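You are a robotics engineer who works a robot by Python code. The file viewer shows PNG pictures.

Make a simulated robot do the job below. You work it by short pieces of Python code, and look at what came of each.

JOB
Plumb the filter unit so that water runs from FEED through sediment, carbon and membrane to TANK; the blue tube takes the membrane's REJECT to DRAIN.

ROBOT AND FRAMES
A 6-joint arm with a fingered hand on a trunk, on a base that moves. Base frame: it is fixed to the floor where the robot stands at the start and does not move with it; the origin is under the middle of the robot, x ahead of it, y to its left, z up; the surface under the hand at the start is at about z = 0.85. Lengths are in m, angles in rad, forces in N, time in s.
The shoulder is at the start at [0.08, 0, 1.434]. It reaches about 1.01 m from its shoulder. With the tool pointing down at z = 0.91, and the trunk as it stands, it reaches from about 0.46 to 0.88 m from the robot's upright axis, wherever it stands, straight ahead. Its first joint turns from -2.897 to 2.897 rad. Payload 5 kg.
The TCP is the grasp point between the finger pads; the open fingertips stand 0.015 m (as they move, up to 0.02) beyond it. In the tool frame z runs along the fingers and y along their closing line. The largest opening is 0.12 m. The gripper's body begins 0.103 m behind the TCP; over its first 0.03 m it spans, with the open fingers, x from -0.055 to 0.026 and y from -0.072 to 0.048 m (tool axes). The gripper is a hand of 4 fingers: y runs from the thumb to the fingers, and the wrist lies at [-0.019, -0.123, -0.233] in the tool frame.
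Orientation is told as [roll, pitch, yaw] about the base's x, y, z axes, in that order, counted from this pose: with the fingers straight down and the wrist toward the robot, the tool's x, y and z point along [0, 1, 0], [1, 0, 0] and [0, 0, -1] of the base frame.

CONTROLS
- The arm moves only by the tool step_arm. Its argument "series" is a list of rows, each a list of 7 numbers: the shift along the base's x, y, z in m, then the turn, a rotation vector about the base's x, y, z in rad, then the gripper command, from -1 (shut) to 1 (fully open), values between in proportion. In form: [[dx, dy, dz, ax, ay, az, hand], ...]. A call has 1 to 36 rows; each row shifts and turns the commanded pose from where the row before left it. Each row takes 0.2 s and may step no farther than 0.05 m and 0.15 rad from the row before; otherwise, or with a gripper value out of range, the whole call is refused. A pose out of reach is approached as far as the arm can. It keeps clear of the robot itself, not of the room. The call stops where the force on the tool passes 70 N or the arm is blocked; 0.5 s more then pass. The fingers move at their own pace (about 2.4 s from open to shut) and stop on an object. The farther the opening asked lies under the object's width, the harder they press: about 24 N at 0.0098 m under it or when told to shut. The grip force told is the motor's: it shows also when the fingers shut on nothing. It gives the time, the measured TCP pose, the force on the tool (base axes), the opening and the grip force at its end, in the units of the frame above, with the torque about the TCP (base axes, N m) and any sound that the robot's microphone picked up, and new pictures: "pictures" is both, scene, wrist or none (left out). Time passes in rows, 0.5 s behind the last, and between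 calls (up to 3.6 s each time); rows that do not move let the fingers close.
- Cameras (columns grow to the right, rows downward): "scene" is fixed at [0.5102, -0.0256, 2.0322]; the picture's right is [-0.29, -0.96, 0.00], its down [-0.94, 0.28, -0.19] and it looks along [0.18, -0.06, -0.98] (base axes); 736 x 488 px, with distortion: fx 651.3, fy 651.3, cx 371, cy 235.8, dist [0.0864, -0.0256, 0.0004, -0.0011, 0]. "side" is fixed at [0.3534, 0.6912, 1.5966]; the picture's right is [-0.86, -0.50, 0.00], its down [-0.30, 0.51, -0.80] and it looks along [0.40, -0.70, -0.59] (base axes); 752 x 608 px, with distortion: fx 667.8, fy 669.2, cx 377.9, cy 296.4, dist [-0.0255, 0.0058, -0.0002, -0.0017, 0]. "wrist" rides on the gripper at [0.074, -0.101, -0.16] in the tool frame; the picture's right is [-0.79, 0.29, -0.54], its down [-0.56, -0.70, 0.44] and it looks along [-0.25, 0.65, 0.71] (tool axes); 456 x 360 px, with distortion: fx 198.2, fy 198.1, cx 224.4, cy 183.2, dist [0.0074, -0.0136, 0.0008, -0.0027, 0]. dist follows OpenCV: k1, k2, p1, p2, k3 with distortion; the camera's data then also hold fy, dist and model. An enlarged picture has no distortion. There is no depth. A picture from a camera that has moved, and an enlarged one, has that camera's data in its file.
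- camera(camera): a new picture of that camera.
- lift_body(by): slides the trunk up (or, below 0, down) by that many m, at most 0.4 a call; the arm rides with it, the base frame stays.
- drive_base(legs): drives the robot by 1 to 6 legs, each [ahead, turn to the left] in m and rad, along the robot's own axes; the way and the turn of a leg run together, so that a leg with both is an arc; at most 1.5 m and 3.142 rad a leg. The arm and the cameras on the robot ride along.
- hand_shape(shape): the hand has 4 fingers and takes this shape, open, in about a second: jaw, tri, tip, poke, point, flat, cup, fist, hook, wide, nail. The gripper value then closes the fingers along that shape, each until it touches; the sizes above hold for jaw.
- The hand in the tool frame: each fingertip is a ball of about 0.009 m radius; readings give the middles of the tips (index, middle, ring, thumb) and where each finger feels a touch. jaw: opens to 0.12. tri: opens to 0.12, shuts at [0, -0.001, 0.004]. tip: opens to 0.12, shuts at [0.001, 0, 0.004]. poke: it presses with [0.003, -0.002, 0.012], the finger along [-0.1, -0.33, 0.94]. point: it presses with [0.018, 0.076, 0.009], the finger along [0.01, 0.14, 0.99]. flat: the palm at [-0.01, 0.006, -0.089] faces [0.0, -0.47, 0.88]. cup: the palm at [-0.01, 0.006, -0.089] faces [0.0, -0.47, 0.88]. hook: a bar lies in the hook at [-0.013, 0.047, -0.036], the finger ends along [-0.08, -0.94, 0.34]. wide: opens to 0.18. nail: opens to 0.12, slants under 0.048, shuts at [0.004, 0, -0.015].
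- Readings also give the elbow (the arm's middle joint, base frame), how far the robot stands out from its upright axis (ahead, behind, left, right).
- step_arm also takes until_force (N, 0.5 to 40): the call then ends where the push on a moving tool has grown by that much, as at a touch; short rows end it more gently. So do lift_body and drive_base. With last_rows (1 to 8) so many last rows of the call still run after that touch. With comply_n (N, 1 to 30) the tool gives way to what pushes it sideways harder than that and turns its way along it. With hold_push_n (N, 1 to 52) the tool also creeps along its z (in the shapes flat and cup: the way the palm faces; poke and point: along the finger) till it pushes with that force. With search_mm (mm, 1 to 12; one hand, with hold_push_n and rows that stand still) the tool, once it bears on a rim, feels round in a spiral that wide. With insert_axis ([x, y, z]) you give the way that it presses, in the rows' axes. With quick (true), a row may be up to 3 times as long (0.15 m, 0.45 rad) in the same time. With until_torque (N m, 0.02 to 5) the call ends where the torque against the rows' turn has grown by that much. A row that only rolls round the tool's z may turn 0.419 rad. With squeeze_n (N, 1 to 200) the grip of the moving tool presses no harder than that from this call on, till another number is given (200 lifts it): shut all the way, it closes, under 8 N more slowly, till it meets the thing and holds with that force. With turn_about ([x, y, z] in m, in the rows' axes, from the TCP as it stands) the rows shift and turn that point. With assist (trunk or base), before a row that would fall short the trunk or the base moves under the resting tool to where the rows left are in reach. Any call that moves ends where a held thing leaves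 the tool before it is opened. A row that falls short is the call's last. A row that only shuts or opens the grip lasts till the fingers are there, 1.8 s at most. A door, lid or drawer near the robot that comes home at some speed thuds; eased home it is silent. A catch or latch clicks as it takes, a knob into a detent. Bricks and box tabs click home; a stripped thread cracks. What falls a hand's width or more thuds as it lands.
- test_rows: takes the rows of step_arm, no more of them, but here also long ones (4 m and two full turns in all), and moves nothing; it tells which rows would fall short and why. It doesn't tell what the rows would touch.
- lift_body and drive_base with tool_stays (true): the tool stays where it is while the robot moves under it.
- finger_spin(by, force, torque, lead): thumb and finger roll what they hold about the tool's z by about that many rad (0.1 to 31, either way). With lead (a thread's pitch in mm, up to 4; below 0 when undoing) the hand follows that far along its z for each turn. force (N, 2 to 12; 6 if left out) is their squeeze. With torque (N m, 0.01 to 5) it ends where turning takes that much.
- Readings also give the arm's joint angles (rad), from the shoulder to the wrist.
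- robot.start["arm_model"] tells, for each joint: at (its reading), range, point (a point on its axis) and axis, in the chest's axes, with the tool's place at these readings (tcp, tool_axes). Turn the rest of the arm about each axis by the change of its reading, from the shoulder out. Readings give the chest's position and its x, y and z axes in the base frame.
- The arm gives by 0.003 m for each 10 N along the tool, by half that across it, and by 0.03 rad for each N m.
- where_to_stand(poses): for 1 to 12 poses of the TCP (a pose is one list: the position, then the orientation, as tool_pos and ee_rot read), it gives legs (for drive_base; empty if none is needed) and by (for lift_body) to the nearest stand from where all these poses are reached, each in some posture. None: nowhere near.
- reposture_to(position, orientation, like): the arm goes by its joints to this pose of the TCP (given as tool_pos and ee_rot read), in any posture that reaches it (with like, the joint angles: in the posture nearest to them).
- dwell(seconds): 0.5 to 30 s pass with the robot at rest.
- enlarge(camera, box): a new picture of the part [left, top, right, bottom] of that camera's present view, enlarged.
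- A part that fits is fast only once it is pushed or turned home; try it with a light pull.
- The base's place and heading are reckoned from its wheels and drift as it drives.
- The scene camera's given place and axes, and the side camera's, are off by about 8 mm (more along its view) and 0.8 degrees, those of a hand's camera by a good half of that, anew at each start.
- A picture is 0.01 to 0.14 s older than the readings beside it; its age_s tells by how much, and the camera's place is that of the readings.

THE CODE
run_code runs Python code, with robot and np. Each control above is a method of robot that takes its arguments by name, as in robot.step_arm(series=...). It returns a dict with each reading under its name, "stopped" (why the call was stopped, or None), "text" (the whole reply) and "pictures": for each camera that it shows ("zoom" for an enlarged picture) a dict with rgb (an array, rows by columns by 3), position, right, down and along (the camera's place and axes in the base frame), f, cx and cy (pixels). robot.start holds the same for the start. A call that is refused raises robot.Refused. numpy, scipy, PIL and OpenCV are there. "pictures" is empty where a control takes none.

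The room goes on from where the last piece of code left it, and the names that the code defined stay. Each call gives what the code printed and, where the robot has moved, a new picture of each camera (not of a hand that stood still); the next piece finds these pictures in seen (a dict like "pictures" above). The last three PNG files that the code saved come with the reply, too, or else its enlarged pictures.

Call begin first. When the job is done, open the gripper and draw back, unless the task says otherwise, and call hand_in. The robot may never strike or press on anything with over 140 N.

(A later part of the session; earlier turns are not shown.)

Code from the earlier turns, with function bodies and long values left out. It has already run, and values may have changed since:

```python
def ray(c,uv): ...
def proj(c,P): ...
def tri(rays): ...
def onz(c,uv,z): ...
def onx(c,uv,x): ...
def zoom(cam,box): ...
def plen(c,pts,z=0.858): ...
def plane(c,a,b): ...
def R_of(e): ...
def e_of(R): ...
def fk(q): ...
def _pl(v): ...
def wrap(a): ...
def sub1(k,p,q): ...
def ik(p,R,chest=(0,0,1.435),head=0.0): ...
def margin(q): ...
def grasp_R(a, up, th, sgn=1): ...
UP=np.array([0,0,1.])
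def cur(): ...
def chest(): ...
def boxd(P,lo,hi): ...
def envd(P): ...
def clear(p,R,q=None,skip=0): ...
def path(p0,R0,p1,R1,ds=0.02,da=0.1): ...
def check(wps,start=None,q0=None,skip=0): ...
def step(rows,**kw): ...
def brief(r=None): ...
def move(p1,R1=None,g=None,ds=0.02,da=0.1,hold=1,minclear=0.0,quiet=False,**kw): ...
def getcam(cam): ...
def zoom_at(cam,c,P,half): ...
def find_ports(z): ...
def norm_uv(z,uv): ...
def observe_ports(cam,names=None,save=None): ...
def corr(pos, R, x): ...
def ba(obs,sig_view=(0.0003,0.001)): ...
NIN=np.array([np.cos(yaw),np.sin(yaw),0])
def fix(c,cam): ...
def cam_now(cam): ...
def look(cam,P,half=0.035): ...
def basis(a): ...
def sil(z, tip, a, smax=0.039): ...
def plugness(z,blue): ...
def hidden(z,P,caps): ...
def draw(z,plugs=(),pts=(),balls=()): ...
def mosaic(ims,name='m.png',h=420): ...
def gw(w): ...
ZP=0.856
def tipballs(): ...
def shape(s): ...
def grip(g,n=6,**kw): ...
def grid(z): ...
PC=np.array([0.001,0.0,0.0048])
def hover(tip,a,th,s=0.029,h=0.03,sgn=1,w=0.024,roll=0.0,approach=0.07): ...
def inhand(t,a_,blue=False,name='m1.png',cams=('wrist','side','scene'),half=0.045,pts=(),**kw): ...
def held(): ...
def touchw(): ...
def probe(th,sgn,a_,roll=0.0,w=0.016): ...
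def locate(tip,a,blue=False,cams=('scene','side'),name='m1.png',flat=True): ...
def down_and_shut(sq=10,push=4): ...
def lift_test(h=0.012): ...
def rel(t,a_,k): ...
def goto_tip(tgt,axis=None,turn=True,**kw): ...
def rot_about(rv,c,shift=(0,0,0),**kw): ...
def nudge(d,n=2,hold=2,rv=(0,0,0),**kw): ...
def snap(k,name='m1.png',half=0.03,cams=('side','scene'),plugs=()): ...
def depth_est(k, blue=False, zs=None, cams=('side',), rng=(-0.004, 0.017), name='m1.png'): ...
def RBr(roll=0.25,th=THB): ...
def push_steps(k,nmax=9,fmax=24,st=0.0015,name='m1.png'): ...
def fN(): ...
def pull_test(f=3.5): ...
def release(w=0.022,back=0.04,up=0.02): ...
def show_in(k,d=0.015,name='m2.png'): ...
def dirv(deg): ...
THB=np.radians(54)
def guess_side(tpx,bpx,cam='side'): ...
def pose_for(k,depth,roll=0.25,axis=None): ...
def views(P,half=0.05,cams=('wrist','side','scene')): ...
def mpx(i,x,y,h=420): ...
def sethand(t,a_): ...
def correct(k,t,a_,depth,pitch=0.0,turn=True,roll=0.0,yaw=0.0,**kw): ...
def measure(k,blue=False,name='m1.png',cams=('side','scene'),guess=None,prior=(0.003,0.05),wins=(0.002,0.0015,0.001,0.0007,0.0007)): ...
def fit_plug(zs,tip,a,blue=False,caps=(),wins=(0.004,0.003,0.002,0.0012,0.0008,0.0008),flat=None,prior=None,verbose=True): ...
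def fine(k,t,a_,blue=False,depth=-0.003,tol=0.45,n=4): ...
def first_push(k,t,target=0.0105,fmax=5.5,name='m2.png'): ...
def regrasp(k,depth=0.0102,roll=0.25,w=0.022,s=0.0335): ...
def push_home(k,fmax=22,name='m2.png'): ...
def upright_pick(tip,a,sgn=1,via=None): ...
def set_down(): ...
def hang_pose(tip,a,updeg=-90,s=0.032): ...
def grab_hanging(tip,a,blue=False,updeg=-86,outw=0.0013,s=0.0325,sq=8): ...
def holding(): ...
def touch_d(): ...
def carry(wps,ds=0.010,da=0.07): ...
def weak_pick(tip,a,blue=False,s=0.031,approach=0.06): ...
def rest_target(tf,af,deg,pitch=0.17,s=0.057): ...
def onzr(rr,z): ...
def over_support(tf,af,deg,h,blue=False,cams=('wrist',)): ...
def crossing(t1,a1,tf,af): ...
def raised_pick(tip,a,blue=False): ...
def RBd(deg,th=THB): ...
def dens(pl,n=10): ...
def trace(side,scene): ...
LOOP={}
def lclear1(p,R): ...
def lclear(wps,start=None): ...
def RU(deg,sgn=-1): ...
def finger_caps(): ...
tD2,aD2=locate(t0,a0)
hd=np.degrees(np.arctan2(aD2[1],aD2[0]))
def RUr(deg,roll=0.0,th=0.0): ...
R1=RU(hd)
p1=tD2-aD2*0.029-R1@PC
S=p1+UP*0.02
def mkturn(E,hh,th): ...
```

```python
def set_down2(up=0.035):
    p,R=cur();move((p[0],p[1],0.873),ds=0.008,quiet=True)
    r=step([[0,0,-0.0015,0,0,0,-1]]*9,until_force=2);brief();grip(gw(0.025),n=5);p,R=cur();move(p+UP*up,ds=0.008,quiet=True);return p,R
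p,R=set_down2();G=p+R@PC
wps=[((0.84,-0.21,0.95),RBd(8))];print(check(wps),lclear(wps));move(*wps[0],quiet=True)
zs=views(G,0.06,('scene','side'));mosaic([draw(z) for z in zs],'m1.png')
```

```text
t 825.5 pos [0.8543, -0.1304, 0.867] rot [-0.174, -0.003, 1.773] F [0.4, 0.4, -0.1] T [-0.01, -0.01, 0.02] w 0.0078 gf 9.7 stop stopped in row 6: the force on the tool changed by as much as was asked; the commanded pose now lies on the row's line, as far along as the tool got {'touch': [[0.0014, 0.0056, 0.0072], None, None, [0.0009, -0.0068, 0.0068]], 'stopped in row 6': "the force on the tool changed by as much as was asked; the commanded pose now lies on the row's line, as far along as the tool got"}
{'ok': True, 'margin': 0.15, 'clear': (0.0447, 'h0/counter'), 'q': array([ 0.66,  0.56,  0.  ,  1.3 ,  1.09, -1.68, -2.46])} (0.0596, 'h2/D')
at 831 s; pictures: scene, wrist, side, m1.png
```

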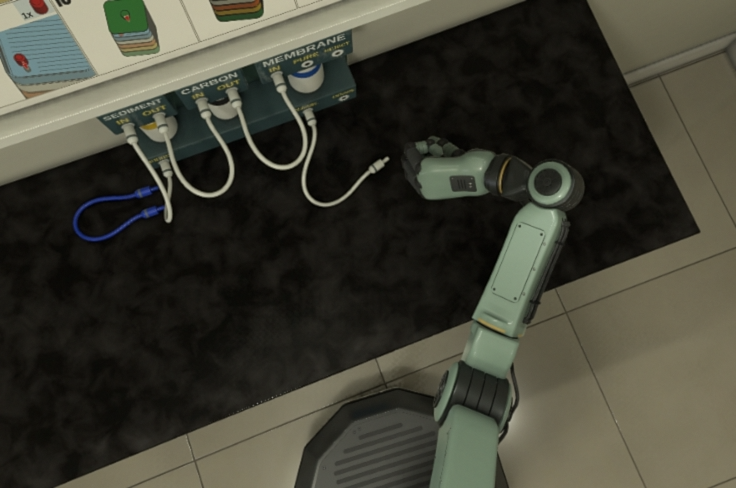

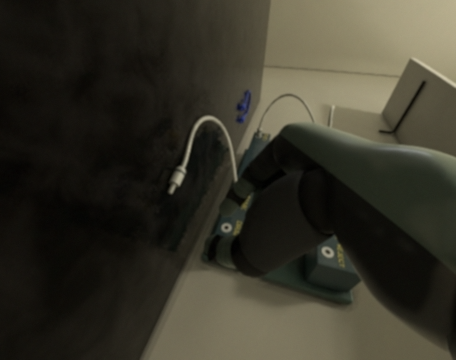

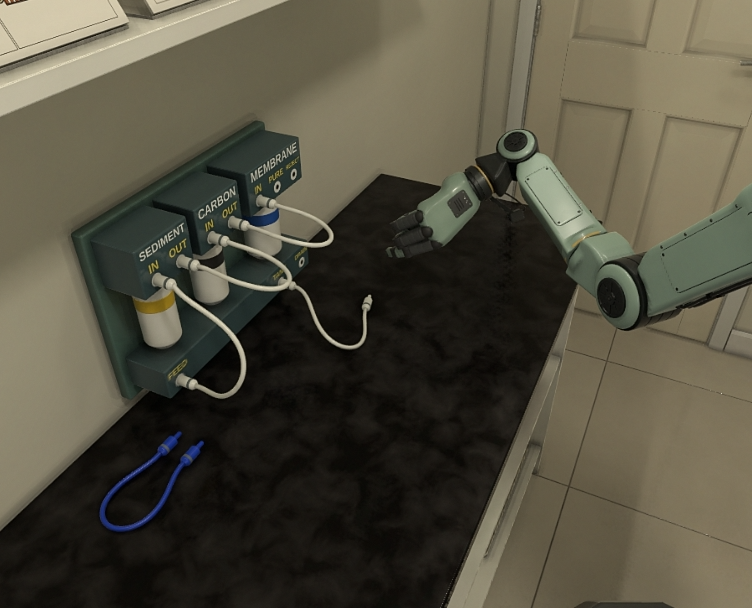

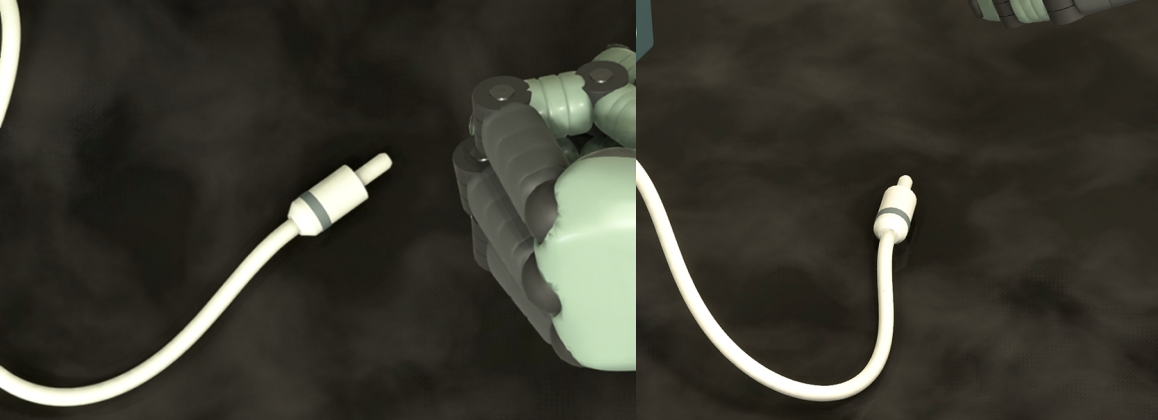

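```python
t0=onzr(mpx(0,389,158),ZP);b0=onzr(mpx(0,297,222),ZP);a0=(t0-b0)/np.linalg.norm(t0-b0)
tD2,aD2=locate(t0,a0)
LOOP['D']=trace([(291,285),(303,293),(313,308),(324,330),(338,345),(352,347),(363,338),(365,320),(366,310)],[(312,123),(314,140),(309,160),(304,182),(311,199),(327,204),(345,196),(360,180),(370,171)])
print(LOOP['D'][::3].round(3))
hd=np.degrees(np.arctan2(aD2[1],aD2[0]))
for thd in (54,48,42):
  for ro in (0.03,0.12):
    Rg=RUr(hd,ro,np.radians(thd));pg=tD2-aD2*0.031-Rg@PC+UP*0.004
    L=LOOP['D'];LOOP['D']=L[:22]
    print(thd,ro,check([(pg+UP*0.05,Rg),(pg,Rg)],skip=2),lclear([(pg+UP*0.05,Rg),(pg,Rg)]));LOOP['D']=L
```

```text
fit n [75, 59] med mm 0.07 inl 1.0
plug [ 0.8687 -0.1603  0.856 ] [ 0.3482 -0.9374  0.0001] dir -69.6
[[ 0.951 -0.039  0.924]
 [ 0.933 -0.036  0.92 ]
 [ 0.911 -0.028  0.914]
 [ 0.884 -0.012  0.907]
 [ 0.857  0.004  0.894]
 [ 0.839  0.002  0.876]
 [ 0.825 -0.007  0.865]
 [ 0.815 -0.023  0.861]
 [ 0.824 -0.062  0.844]
 [ 0.831 -0.079  0.859]
 [ 0.837 -0.093  0.867]]
54 0.03 {'ok': True, 'margin': 0.4, 'clear': (0.0124, 'h3/counter'), 'q': array([ 0.02,  0.19,  0.  ,  1.6 , -0.55, -0.81, -0.53])} (0.0176, 'h11/D')
54 0.12 {'ok': True, 'margin': 0.4, 'clear': (0.0078, 'h3/counter'), 'q': array([ 0.04,  0.16,  0.  ,  1.6 , -0.57, -0.71, -0.45])} (0.0215, 'h11/D')
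48 0.03 {'ok': True, 'margin': 0.4, 'clear': (0.0143, 'h3/counter'), 'q': array([ 0.06,  0.22,  0.  ,  1.62, -0.4 , -0.88, -0.6 ])} (0.0221, 'h11/D')
48 0.12 {'ok': True, 'margin': 0.4, 'clear': (0.0097, 'h3/counter'), 'q': array([ 0.07,  0.18,  0.  ,  1.64, -0.39, -0.78, -0.55])} (0.0269, 'h11/D')
42 0.03 {'ok': True, 'margin': 0.39, 'clear': (0.0161, 'h3/counter'), 'q': array([ 0.1 ,  0.24,  0.  ,  1.63, -0.27, -0.95, -0.65])} (0.0276, 'h11/D')
42 0.12 {'ok': True, 'margin': 0.4, 'clear': (0.0115, 'h3/counter'), 'q': array([ 0.11,  0.2 ,  0.  ,  1.65, -0.24, -0.85, -0.62])} (0.0332, 'h11/D')
at 831 s; pictures: m1.png
```

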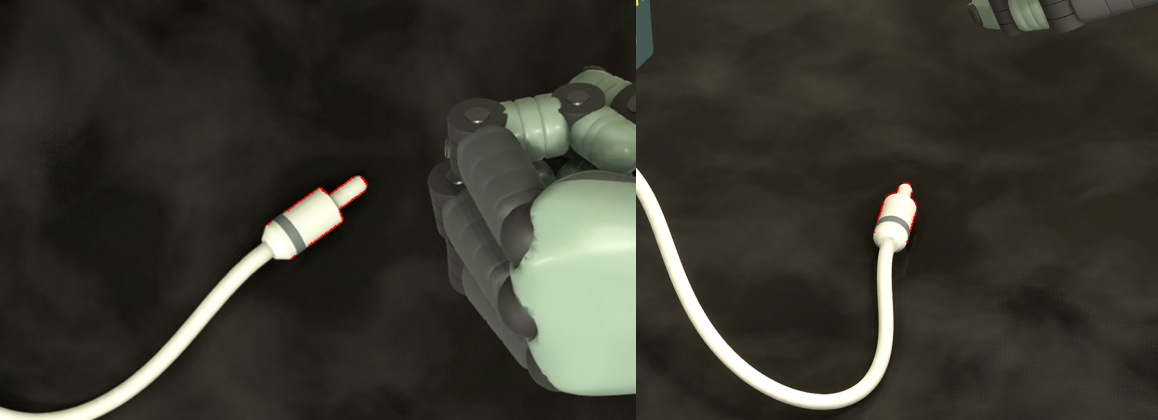

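```python
LOOP['D']=LOOP['D'][:22]
Rg=RUr(hd,0.03,THB);pg=tD2-aD2*0.031-Rg@PC
wps=[((0.83,-0.19,0.93),RBd(-40)),(pg+UP*0.05,Rg)];print(check(wps),lclear(wps));move(*wps[0],quiet=True)
t,a_=weak_pick(tD2,aD2,approach=0.05);print(holding() and touch_d())
```

```text
{'ok': True, 'margin': 0.39, 'clear': (0.0476, 'h1/counter'), 'q': array([ 0.02,  0.21,  0.  ,  1.71, -0.49, -0.92, -0.61])} (0.0399, 'h11/D')
down: pinch [ 0.8586 -0.1311  0.8608] [[0.8713, -0.1305, 0.8559], None, None, [0.8525, -0.1324, 0.8618]] True
t 840.8 pos [0.8583, -0.1277, 0.8623] rot [-0.942, -0.035, 0.356] F [1.53, 0.22, 3.78] T [-0.04, -0.09, -0.01] w 0.0149 gf 9.9 stop None {'touch': [[0.0027, 0.0111, 0.0081], None, None, [0.0013, -0.0061, 0.0039]]}
pinch [ 0.8596 -0.1307  0.8587] [[0.8707, -0.1284, 0.8557], None, None, [0.8535, -0.132, 0.8587]]
t 842.9 pos [0.8564, -0.1296, 0.8723] rot [-0.937, -0.031, 0.353] F [0.18, 0.11, -0.28] T [-0.04, 0.02, 0.01] w 0.016 gf 4.5 stop None {'touch': [[0.0023, 0.0068, 0.0054], None, None, [0.0009, -0.0072, 0.0027]]}
pinch [ 0.8576 -0.1326  0.8687] [[0.864, -0.13, 0.8675], None, None, [0.8503, -0.1336, 0.8698]]
holding True
fit n [6, 57] med mm 0.04 inl 0.98
tip [ 0.8701 -0.1606  0.867 ] axis [ 0.3623 -0.932  -0.0142] | tool: s mm 30.6 off mm [1.1 1.4 0.7] tilt 125.5 side 1.0
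3.7
at 843 s; pictures: scene, wrist, side, m3.png
```

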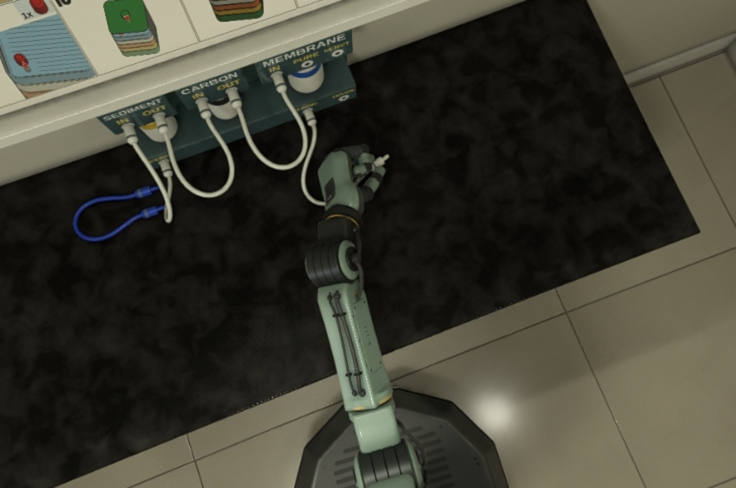

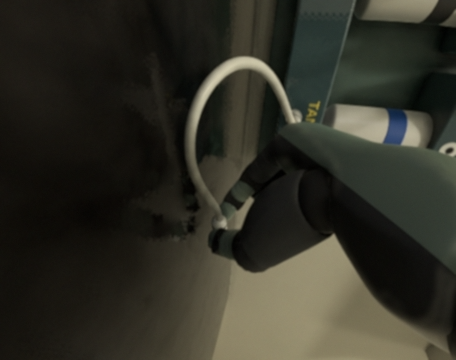

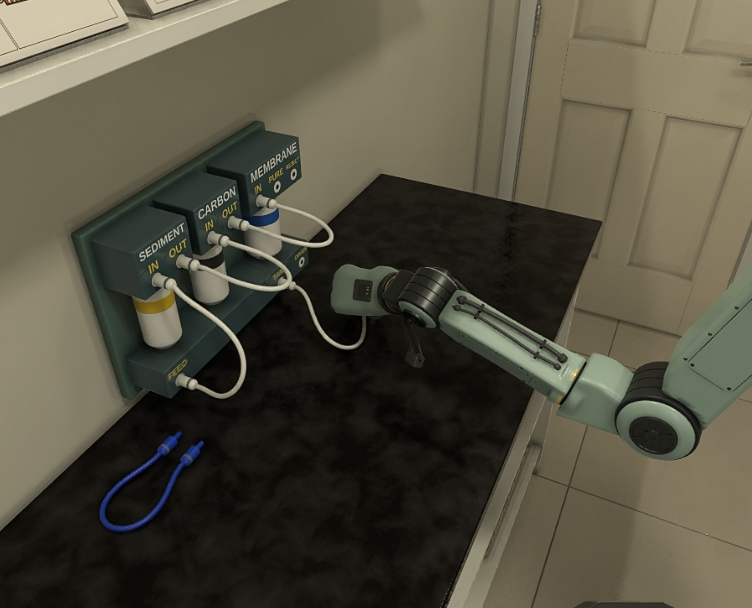

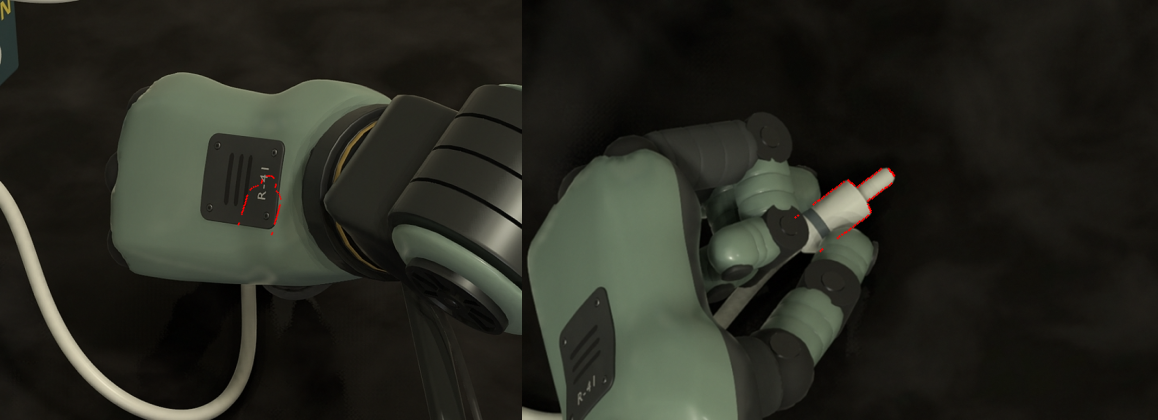

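```python
k='MP';p,R=cur();P2,R2=pose_for(k,-0.02,roll=0.27);Pl,Rl=pose_for(k,-0.06,roll=0.05);Pl=np.array([0.89,-0.125,p[2]+0.008])
print(lclear([(Pl,Rl)]))
ok=carry([(Pl,Rl)],ds=0.006,da=0.06);print(ok,holding() and touch_d())
if ok: t,a_=inhand(*held(),cams=('side','scene'),prior=(0.003,0.15))
```

```text
(0.024, 'h11/D')
{'ok': True, 'margin': 0.52, 'clear': (0.0108, 'h1/counter'), 'q': array([ 0.49,  0.49,  0.  ,  1.19,  1.09, -1.4 , -2.48])}
t 847.9 pos [0.8896, -0.1237, 0.8804] rot [-0.947, -0.048, 1.636] F [-0.02, -0.11, -0.19] T [0.02, -0.02, -0.04] w 0.0092 gf 3.7 stop None {'touch': [[0.0021, 0.0073, 0.0066], None, None, [0.0007, -0.0075, 0.0057]]}
True 4.7
fit n [49, 47] med mm 0.03 inl 1.0
tip [ 0.9266 -0.121   0.8709] axis [ 0.998   0.0537 -0.033 ] | tool: s mm 33.9 off mm [4.  0.2 2.7] tilt 123.9 side -0.7
at 848 s; pictures: scene, wrist, side, m1.png
```

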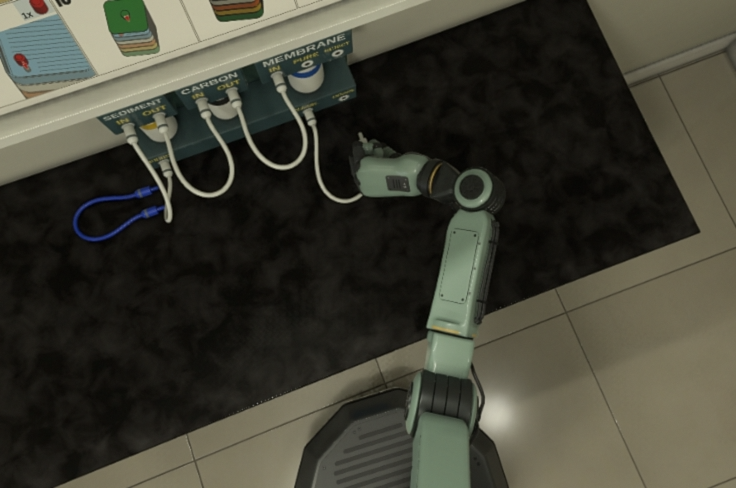

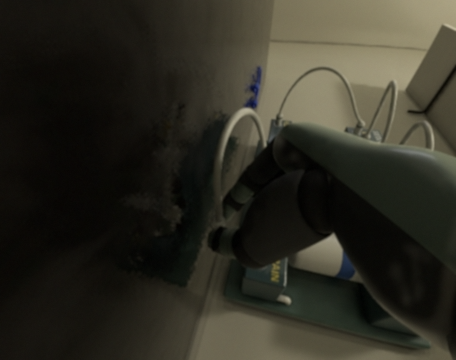

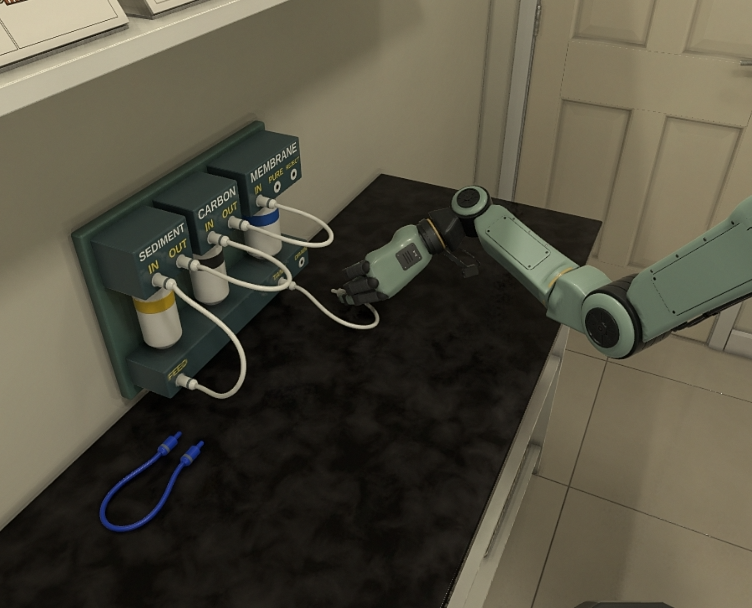

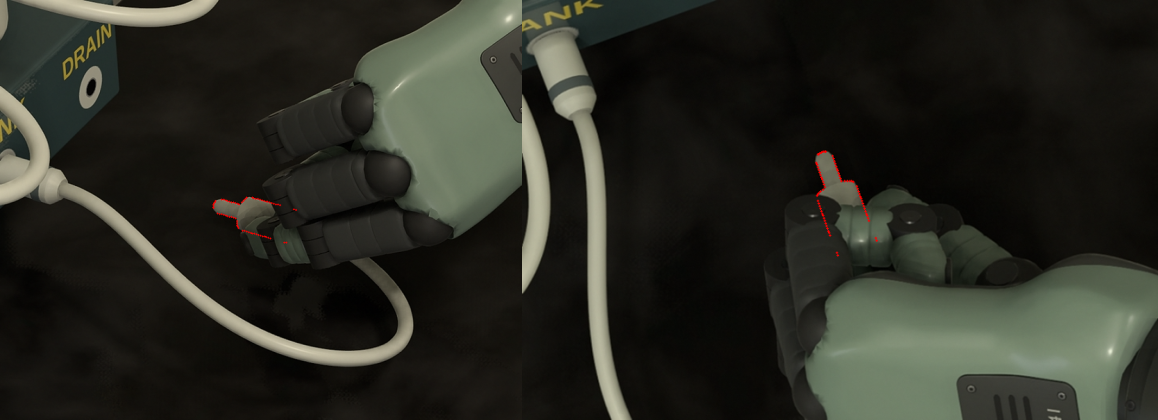

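```python
P2,R2=pose_for(k,-0.02,roll=0.25);p,R=cur()
Rm=pose_for(k,-0.02,roll=0.15)[1]
wps=[(np.array([0.90,-0.125,0.94]),Rm),(np.array([0.905,-0.118,1.0]),R2),(np.array([0.908,-0.105,1.06]),R2),(np.array([0.912,-0.085,1.107]),R2),(P2,R2)]
D_=LOOP.pop('D');print(check(wps),lclear(wps),P2)
for w in wps:
    r=move(*w,ds=0.008,da=0.05,hold=1,quiet=True);print(r['tool_pos'],r['gripper_force'],r['width'],holding() and touch_d(),r['stopped'])
    if r['stopped'] or not holding() or r['gripper_force']<2.5: break
else: t,a_=measure(k,prior=(0.004,0.1),wins=(0.003,0.002,0.0015,0.001,0.0007))
```

```text
{'ok': True, 'margin': 0.46, 'clear': (0.0322, 'h1/counter'), 'q': array([ 0.42,  0.64,  0.  ,  1.5 ,  1.19, -1.52, -1.95])} (0.0153, 'h0/B') [ 0.9188 -0.062   1.1058]
[0.9006, -0.1272, 0.9401] 4.6 0.0092 4.9 None
[0.9067, -0.1157, 0.9998] 4.6 0.0111 4.7 None
[0.9069, -0.106, 1.0608] 4.8 0.0113 3.7 None
[0.911, -0.0842, 1.107] 4.4 0.011 4.5 None
[0.9198, -0.0626, 1.1047] 5.0 0.011 5.5 None
fit n [9, 15] med mm 0.08 inl 0.96
{'depth': -16.4, 'left': -1.5, 'up': -4.2, 'yaw': -4.3, 'pitch': 3.8} gf 5.0 w 0.011
at 857 s; pictures: scene, wrist, side, m1.png
```

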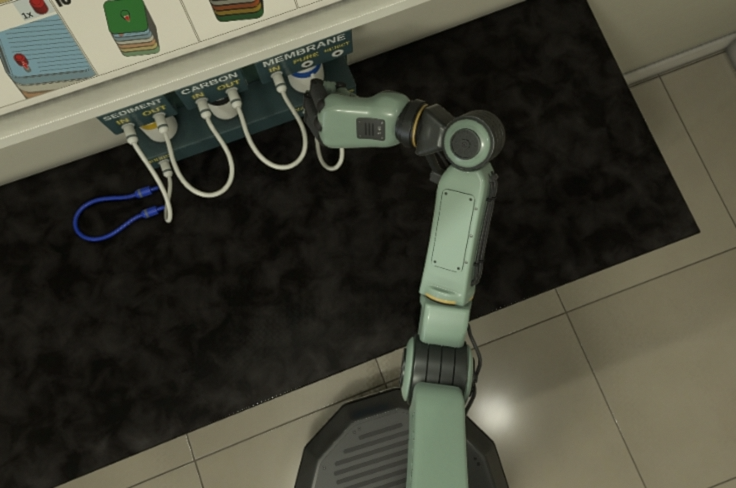

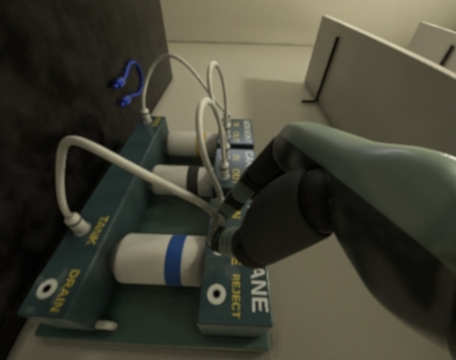

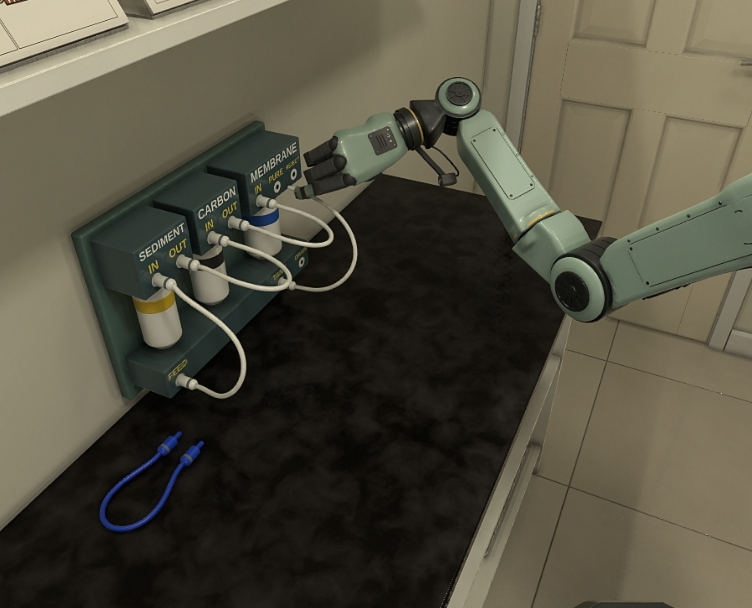

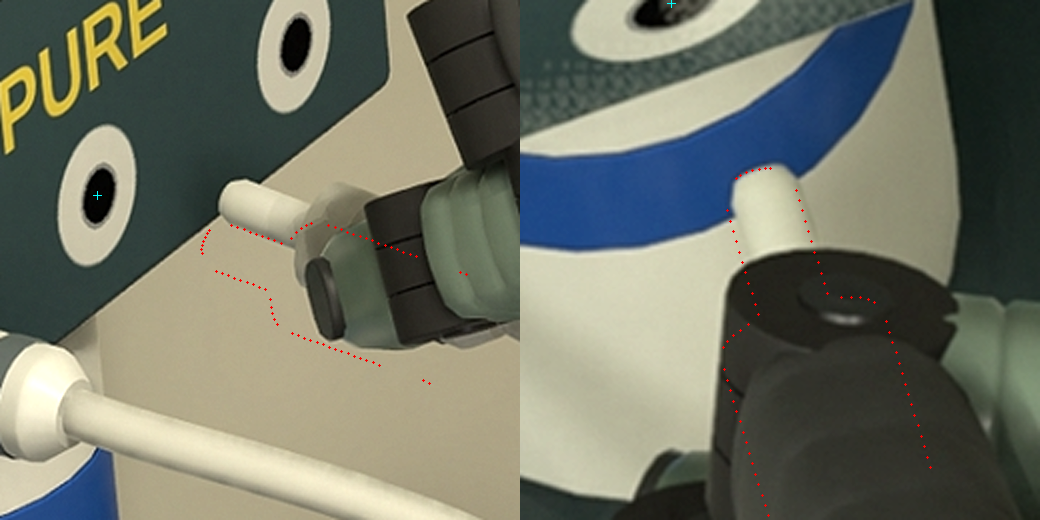

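```python
tt,e=tri([mpx(0,224,199,520),mpx(1,757,172,520)]);print(tt,e)
aa=NIN*np.cos(0.08)+UP*np.sin(0.08)
t,a_=measure(k,guess=(tt,aa),prior=(0.0015,0.05),wins=(0.001,0.001,0.0007,0.0007))
```

```text
[ 0.9567 -0.058   1.1008] [np.float64(2.953038555335446e-05), np.float64(2.953038555339181e-05)]
fit n [16, 15] med mm 0.08 inl 0.97
{'depth': -20.1, 'left': -0.6, 'up': 3.6, 'yaw': -0.4, 'pitch': 6.2} gf 5.0 w 0.011
at 857 s; pictures: m1.png
```

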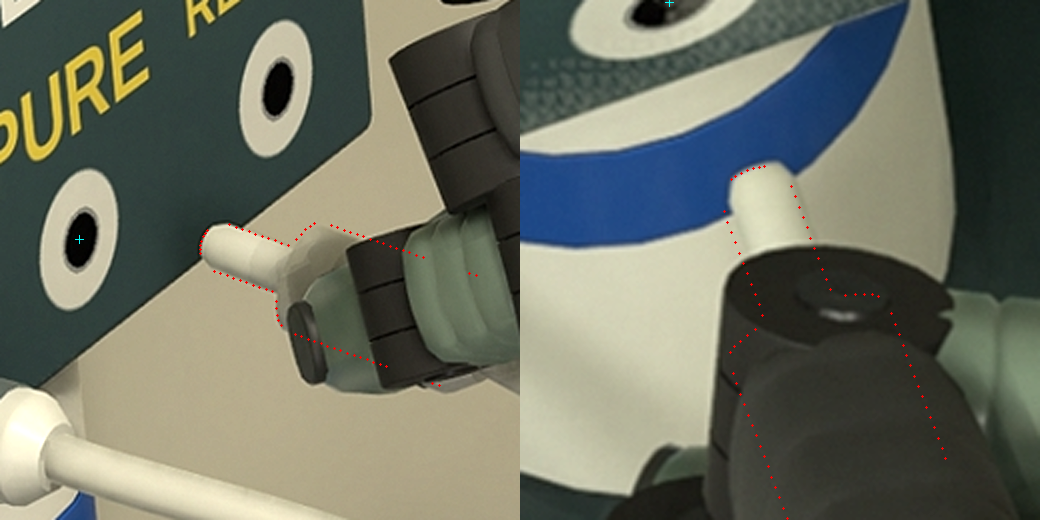

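```python
g_=correct(k,t,a_,-0.004,pitch=0.05)
t,a_=measure(k,guess=g_,prior=(0.002,0.05))
```

```text
asked [16.3  0.4 -1.5] got [16.   0.2 -0.3] F [-0.36, 0.14, -0.38] gf 4.3  
fit n [33, 8] med mm 0.04 inl 1.0
{'depth': -3.4, 'left': -0.7, 'up': 0.1, 'yaw': 0.2, 'pitch': 4.4} gf 4.3 w 0.0116
at 858 s; pictures: scene, wrist, side, m1.png
```

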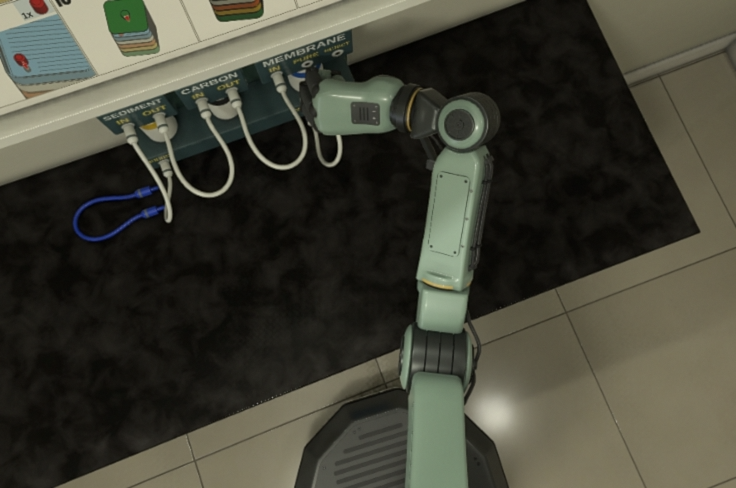

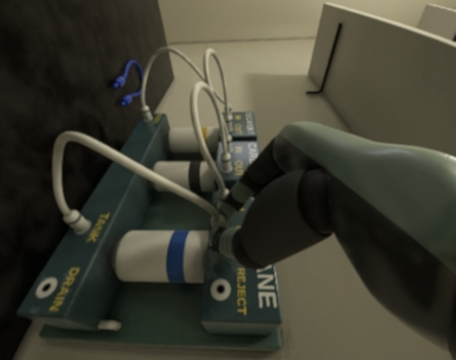

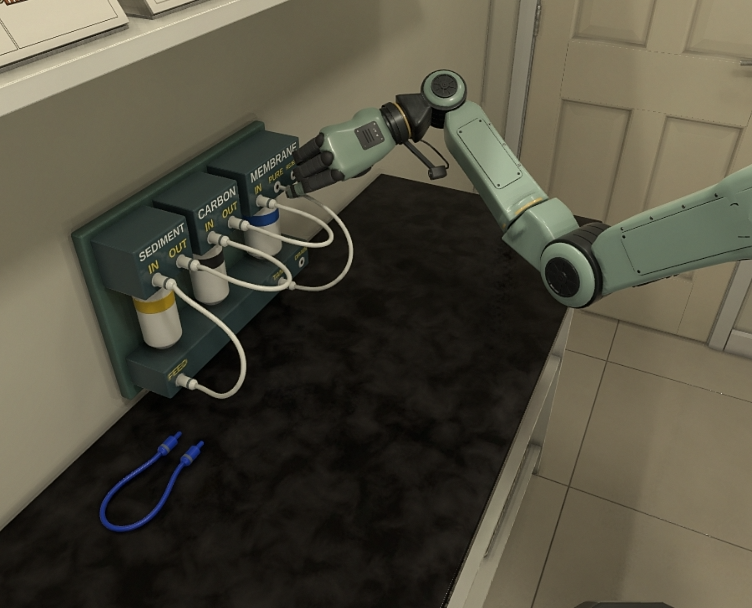

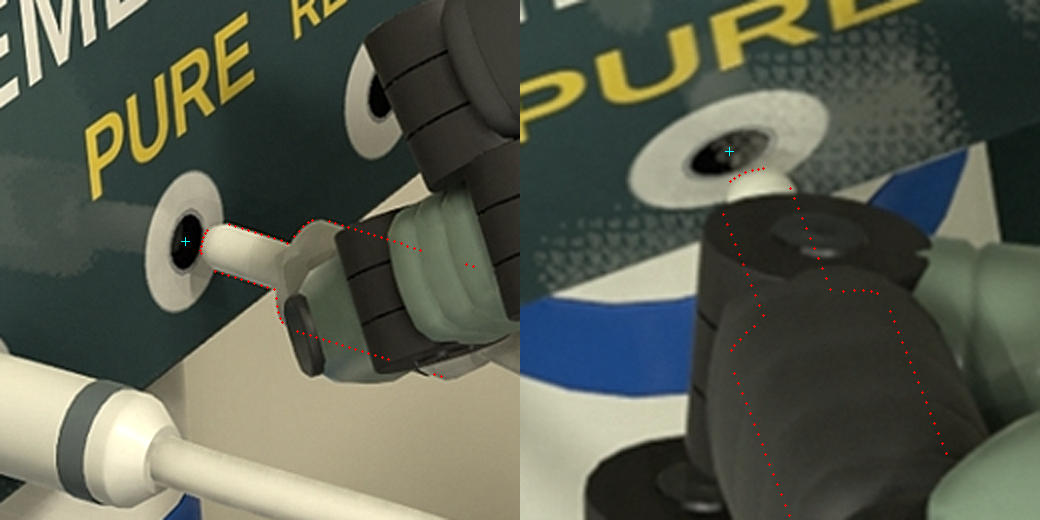

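```python
ok,t,a_=fine(k,t,a_);print(ok)
if ok: est=first_push(k,t,fmax=5.0);print(est,holding())
```

```text
asked [ 0.4  0.7 -0.1] got [ 0.6  0.4 -1.6] F [-0.06, -0.71, -0.64] gf 4.7  
fit n [35, 9] med mm 0.04 inl 0.95
{'depth': -3.0, 'left': -0.1, 'up': -0.0, 'yaw': 0.0, 'pitch': 4.6} gf 4.7 w 0.0116
True
asked [2. 0. 0.] got [2.5 0.9 1.2] F [-0.16, 0.01, -0.01] gf 4.8  
    est depth -1.1 [[0.0022, 0.0083, 0.0057], None, None, [0.0006, -0.0055, 0.0038]] 
asked [2. 0. 0.] got [1.6 0.1 1.2] F [-0.01, -0.49, -0.06] gf 4.3  
    est depth 0.9 [[0.002, 0.0082, 0.0047], None, None, [0.0011, -0.0064, 0.0043]] 
asked [2. 0. 0.] got [ 2.6 -0.7 -1.8] F [-0.25, 0.0, -0.71] gf 4.6  
    est depth 2.8 [[0.0014, 0.0077, 0.0044], None, None, [0.0008, -0.0059, 0.0036]] 
asked [2. 0. 0.] got [0.8 0.7 1.7] F [-2.42, -0.24, -0.34] gf 8.4  
    est depth 3.6 [[0.0036, 0.0083, 0.0049], None, None, [0.0023, -0.0053, 0.0048]] 
asked [2. 0. 0.] got [ 1.1 -1.  -1.1] F [-3.64, -0.42, -0.23] gf 9.2  
    est depth 4.9 [[0.0022, 0.0081, 0.0047], None, None, [0.002, -0.0061, 0.004]] 
asked [2. 0. 0.] got [ 2.5 -0.5  0.9] F [-3.44, 0.25, -0.6] gf 10.7  
    est depth 7.1 [[0.0014, 0.0086, 0.0045], None, None, [0.0013, -0.0064, 0.0046]] 
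asked [2. 0. 0.] got [ 1.5  1.8 -0.4] F [-4.28, -0.02, -0.34] gf 9.7  
    est depth 8.6 [[0.0023, 0.0075, 0.0046], None, None, [0.0024, -0.0059, 0.0042]] 
asked [2. 0. 0.] got [ 0.3 -0.5  0.1] F [-6.98, -0.23, 0.41] gf 10.4  
    est depth 9.1 [[0.0022, 0.0076, 0.0051], None, None, [0.0025, -0.0064, 0.0042]] 
0.009094019457194933 True
at 867 s; pictures: scene, wrist, side, m1.png, m2.png
```

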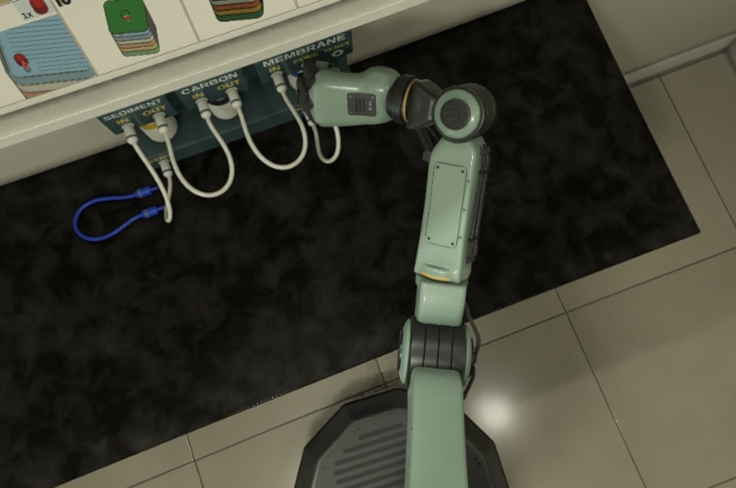

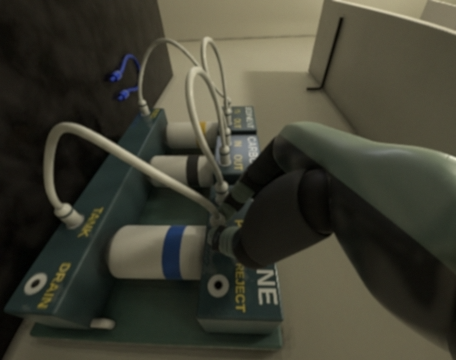

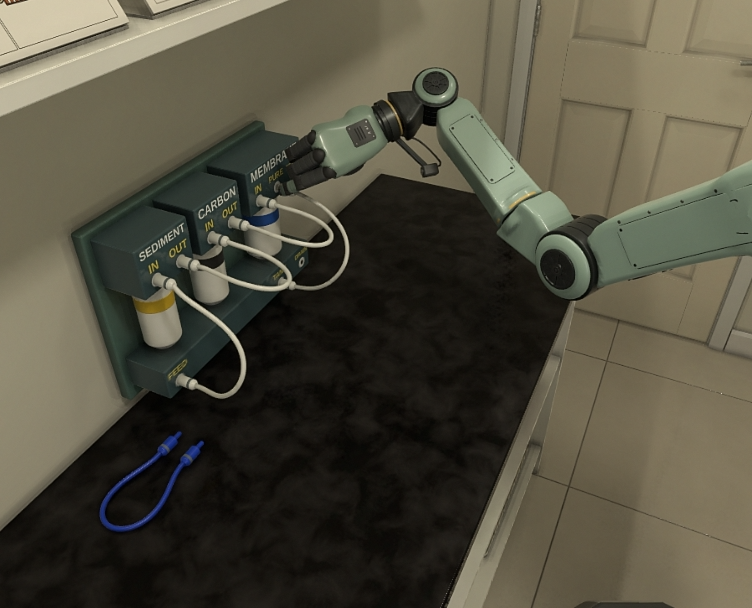

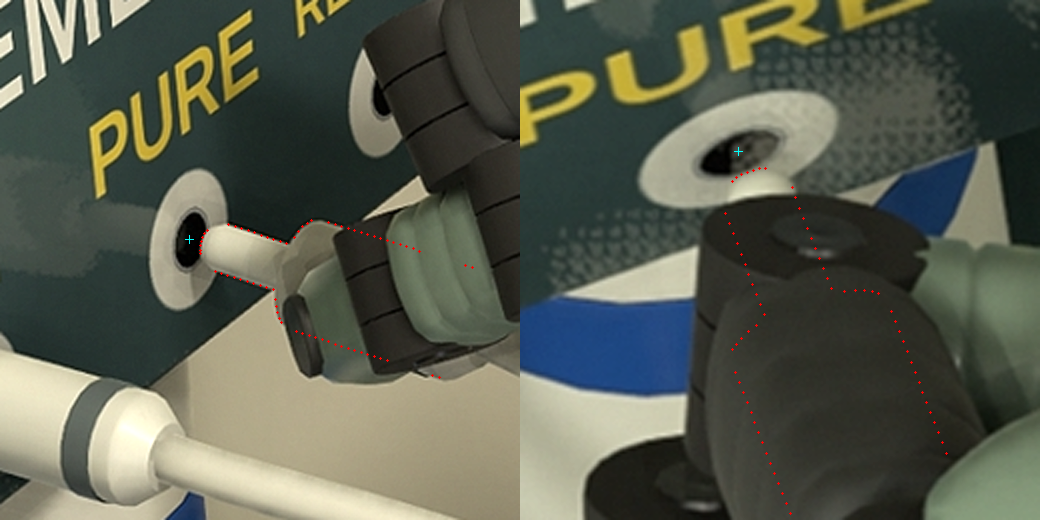

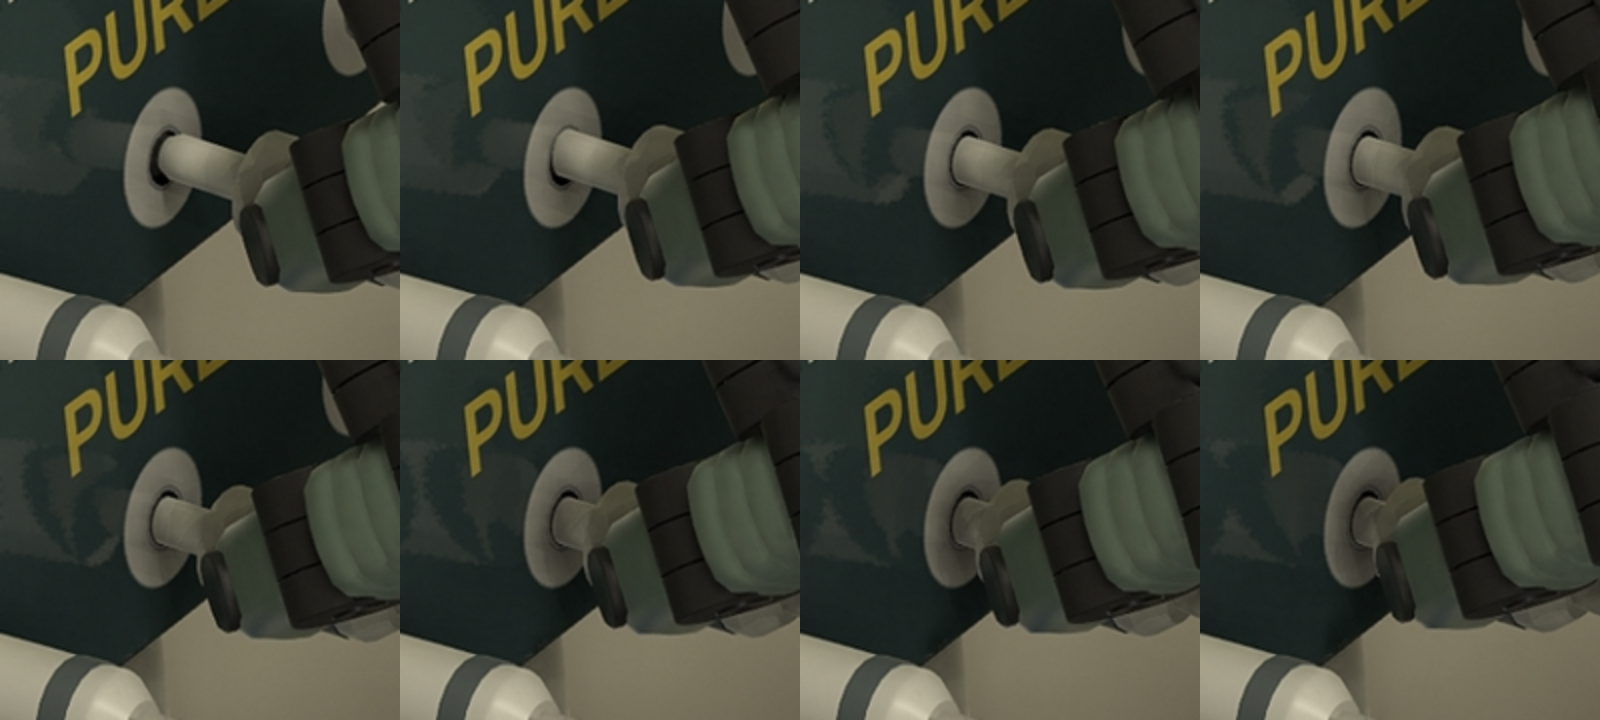

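```python
r=regrasp(k,depth=0.0096);print(holding() and touch_d())
```

```text
asked [-3.6 -0.  -0. ] got [-0.5 -1.4 -0.2] F [-2.5, 1.0, 1.2] gf 5.0  
err mm [ 0.5 -0.9 -0.7] deg [-0.04 -0.22  0.13] | t 870.7 pos [0.9494, -0.0581, 1.1013] rot [-0.894, -0.249, 1.655] F [-0.13, -0.06, 0.15] T [0.02, -0.03, 0.01] w 0.019 gf 0.0 stop None {}
t 873.1 pos [0.9493, -0.058, 1.1001] rot [-0.895, -0.25, 1.653] F [1.34, -1.04, 0.42] T [-0.01, 0.0, -0.09] w 0.0114 gf 24.2 stop None {'touch': [[0.0028, 0.0071, 0.0045], None, None, [0.0, -0.0073, 0.0018]]}
3.0
at 873 s; pictures: scene, wrist, side, m1.png
```

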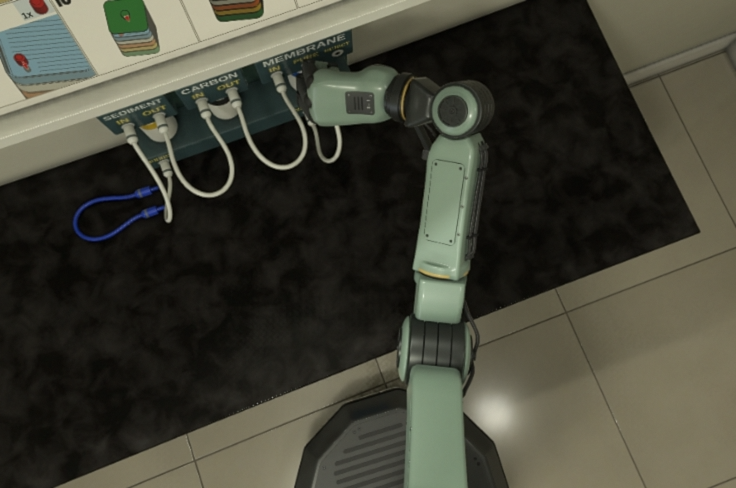

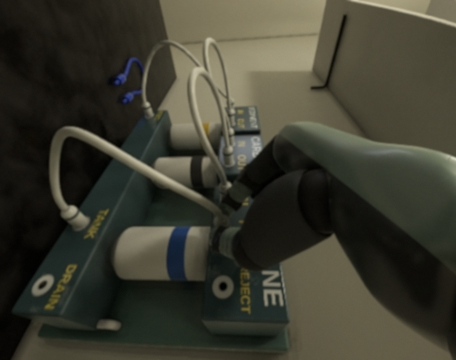

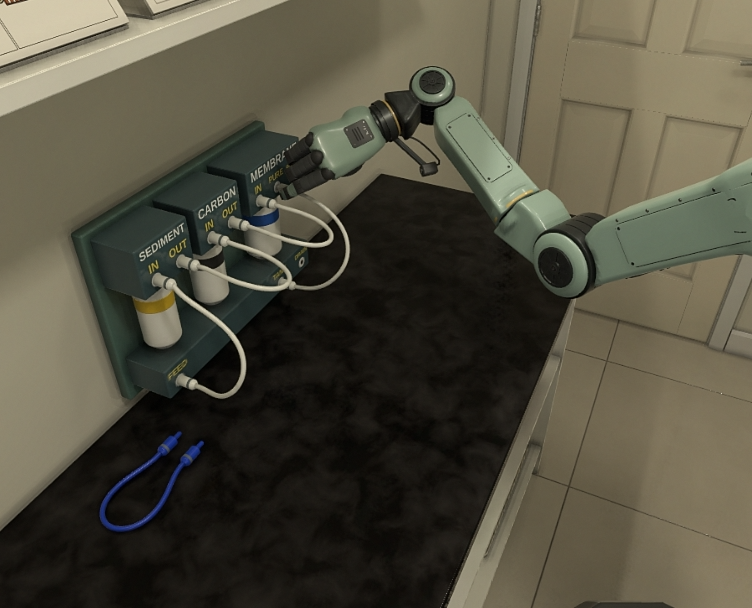

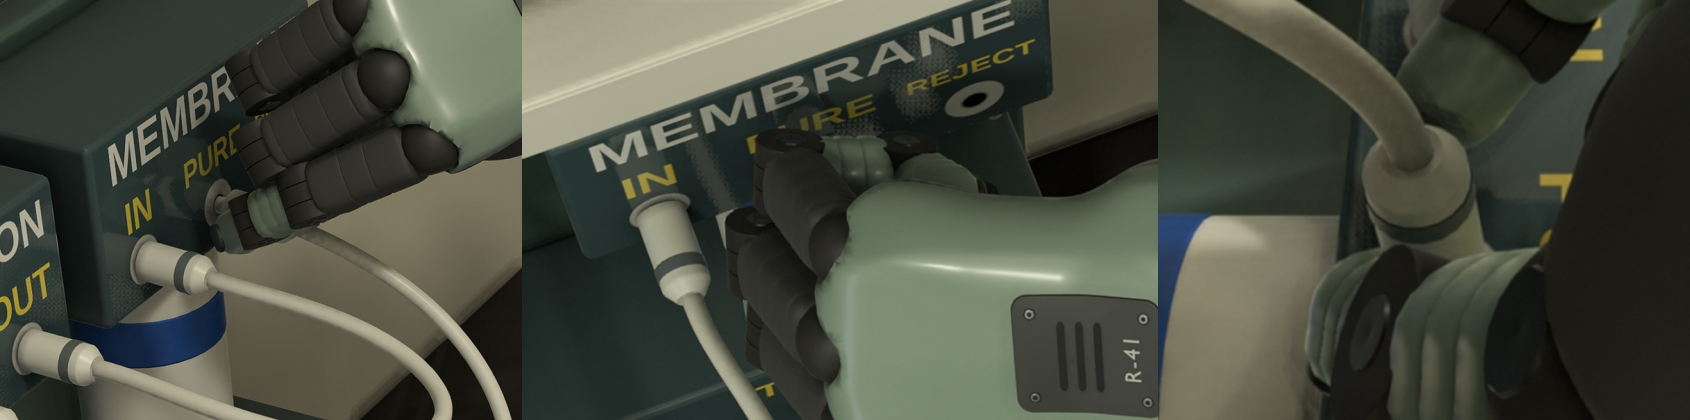

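```python
h=push_home(k);print(h)
if h=='snap': pull_test()
```

```text
asked [4. 0. 0.] got [1.3 0.9 0.3] F [-5.45, -0.64, 0.1] gf 24.3  
    [[0.0007, 0.007, 0.0041], None, None, [0.0015, -0.0081, 0.0016]] 0.0114 
asked [4. 0. 0.] got [ 2.2 -0.2  1.3] F [-10.1, 0.42, 0.29] gf 23.9  
    [[0.0021, 0.007, 0.0045], None, None, [0.0021, -0.0076, 0.0024]] 0.0114 
asked [ 1.5 -0.   0. ] got [ 0.3 -0.  -0.1] F [-11.62, -0.8, -0.18] gf 24.0  
    [[0.0023, 0.0068, 0.0043], None, None, [0.0012, -0.008, 0.0018]] 0.0113 
asked [ 1.5 -0.   0. ] got [ 0.6  1.4 -0.2] F [-13.73, -0.62, -0.27] gf 24.1  
    [[0.0015, 0.0073, 0.0041], None, None, [0.0013, -0.0077, 0.0021]] 0.0113 
asked [ 1.5 -0.   0. ] got [ 2.2 -0.9  0.9] F [-9.87, -0.76, -0.05] gf 24.5  
    [[0.0019, 0.0074, 0.0037], None, None, [0.0001, -0.0078, 0.0025]] 0.0114 snap
snap
asked [-4. -0. -0.] got [-0.5 -0.1 -0.2] F [-3.09, -0.54, -0.09] gf 23.4  
asked [-4.  0. -0.] got [ 0.3  0.5 -2.2] F [3.59, -0.91, -0.11] gf 24.0  
pull 3.5 None
asked [1.9 0.  0. ] got [ 0.1 -0.   0. ] F [2.45, -0.7, 0.33] gf 24.4
at 882 s; pictures: scene, wrist, side, m2.png
```

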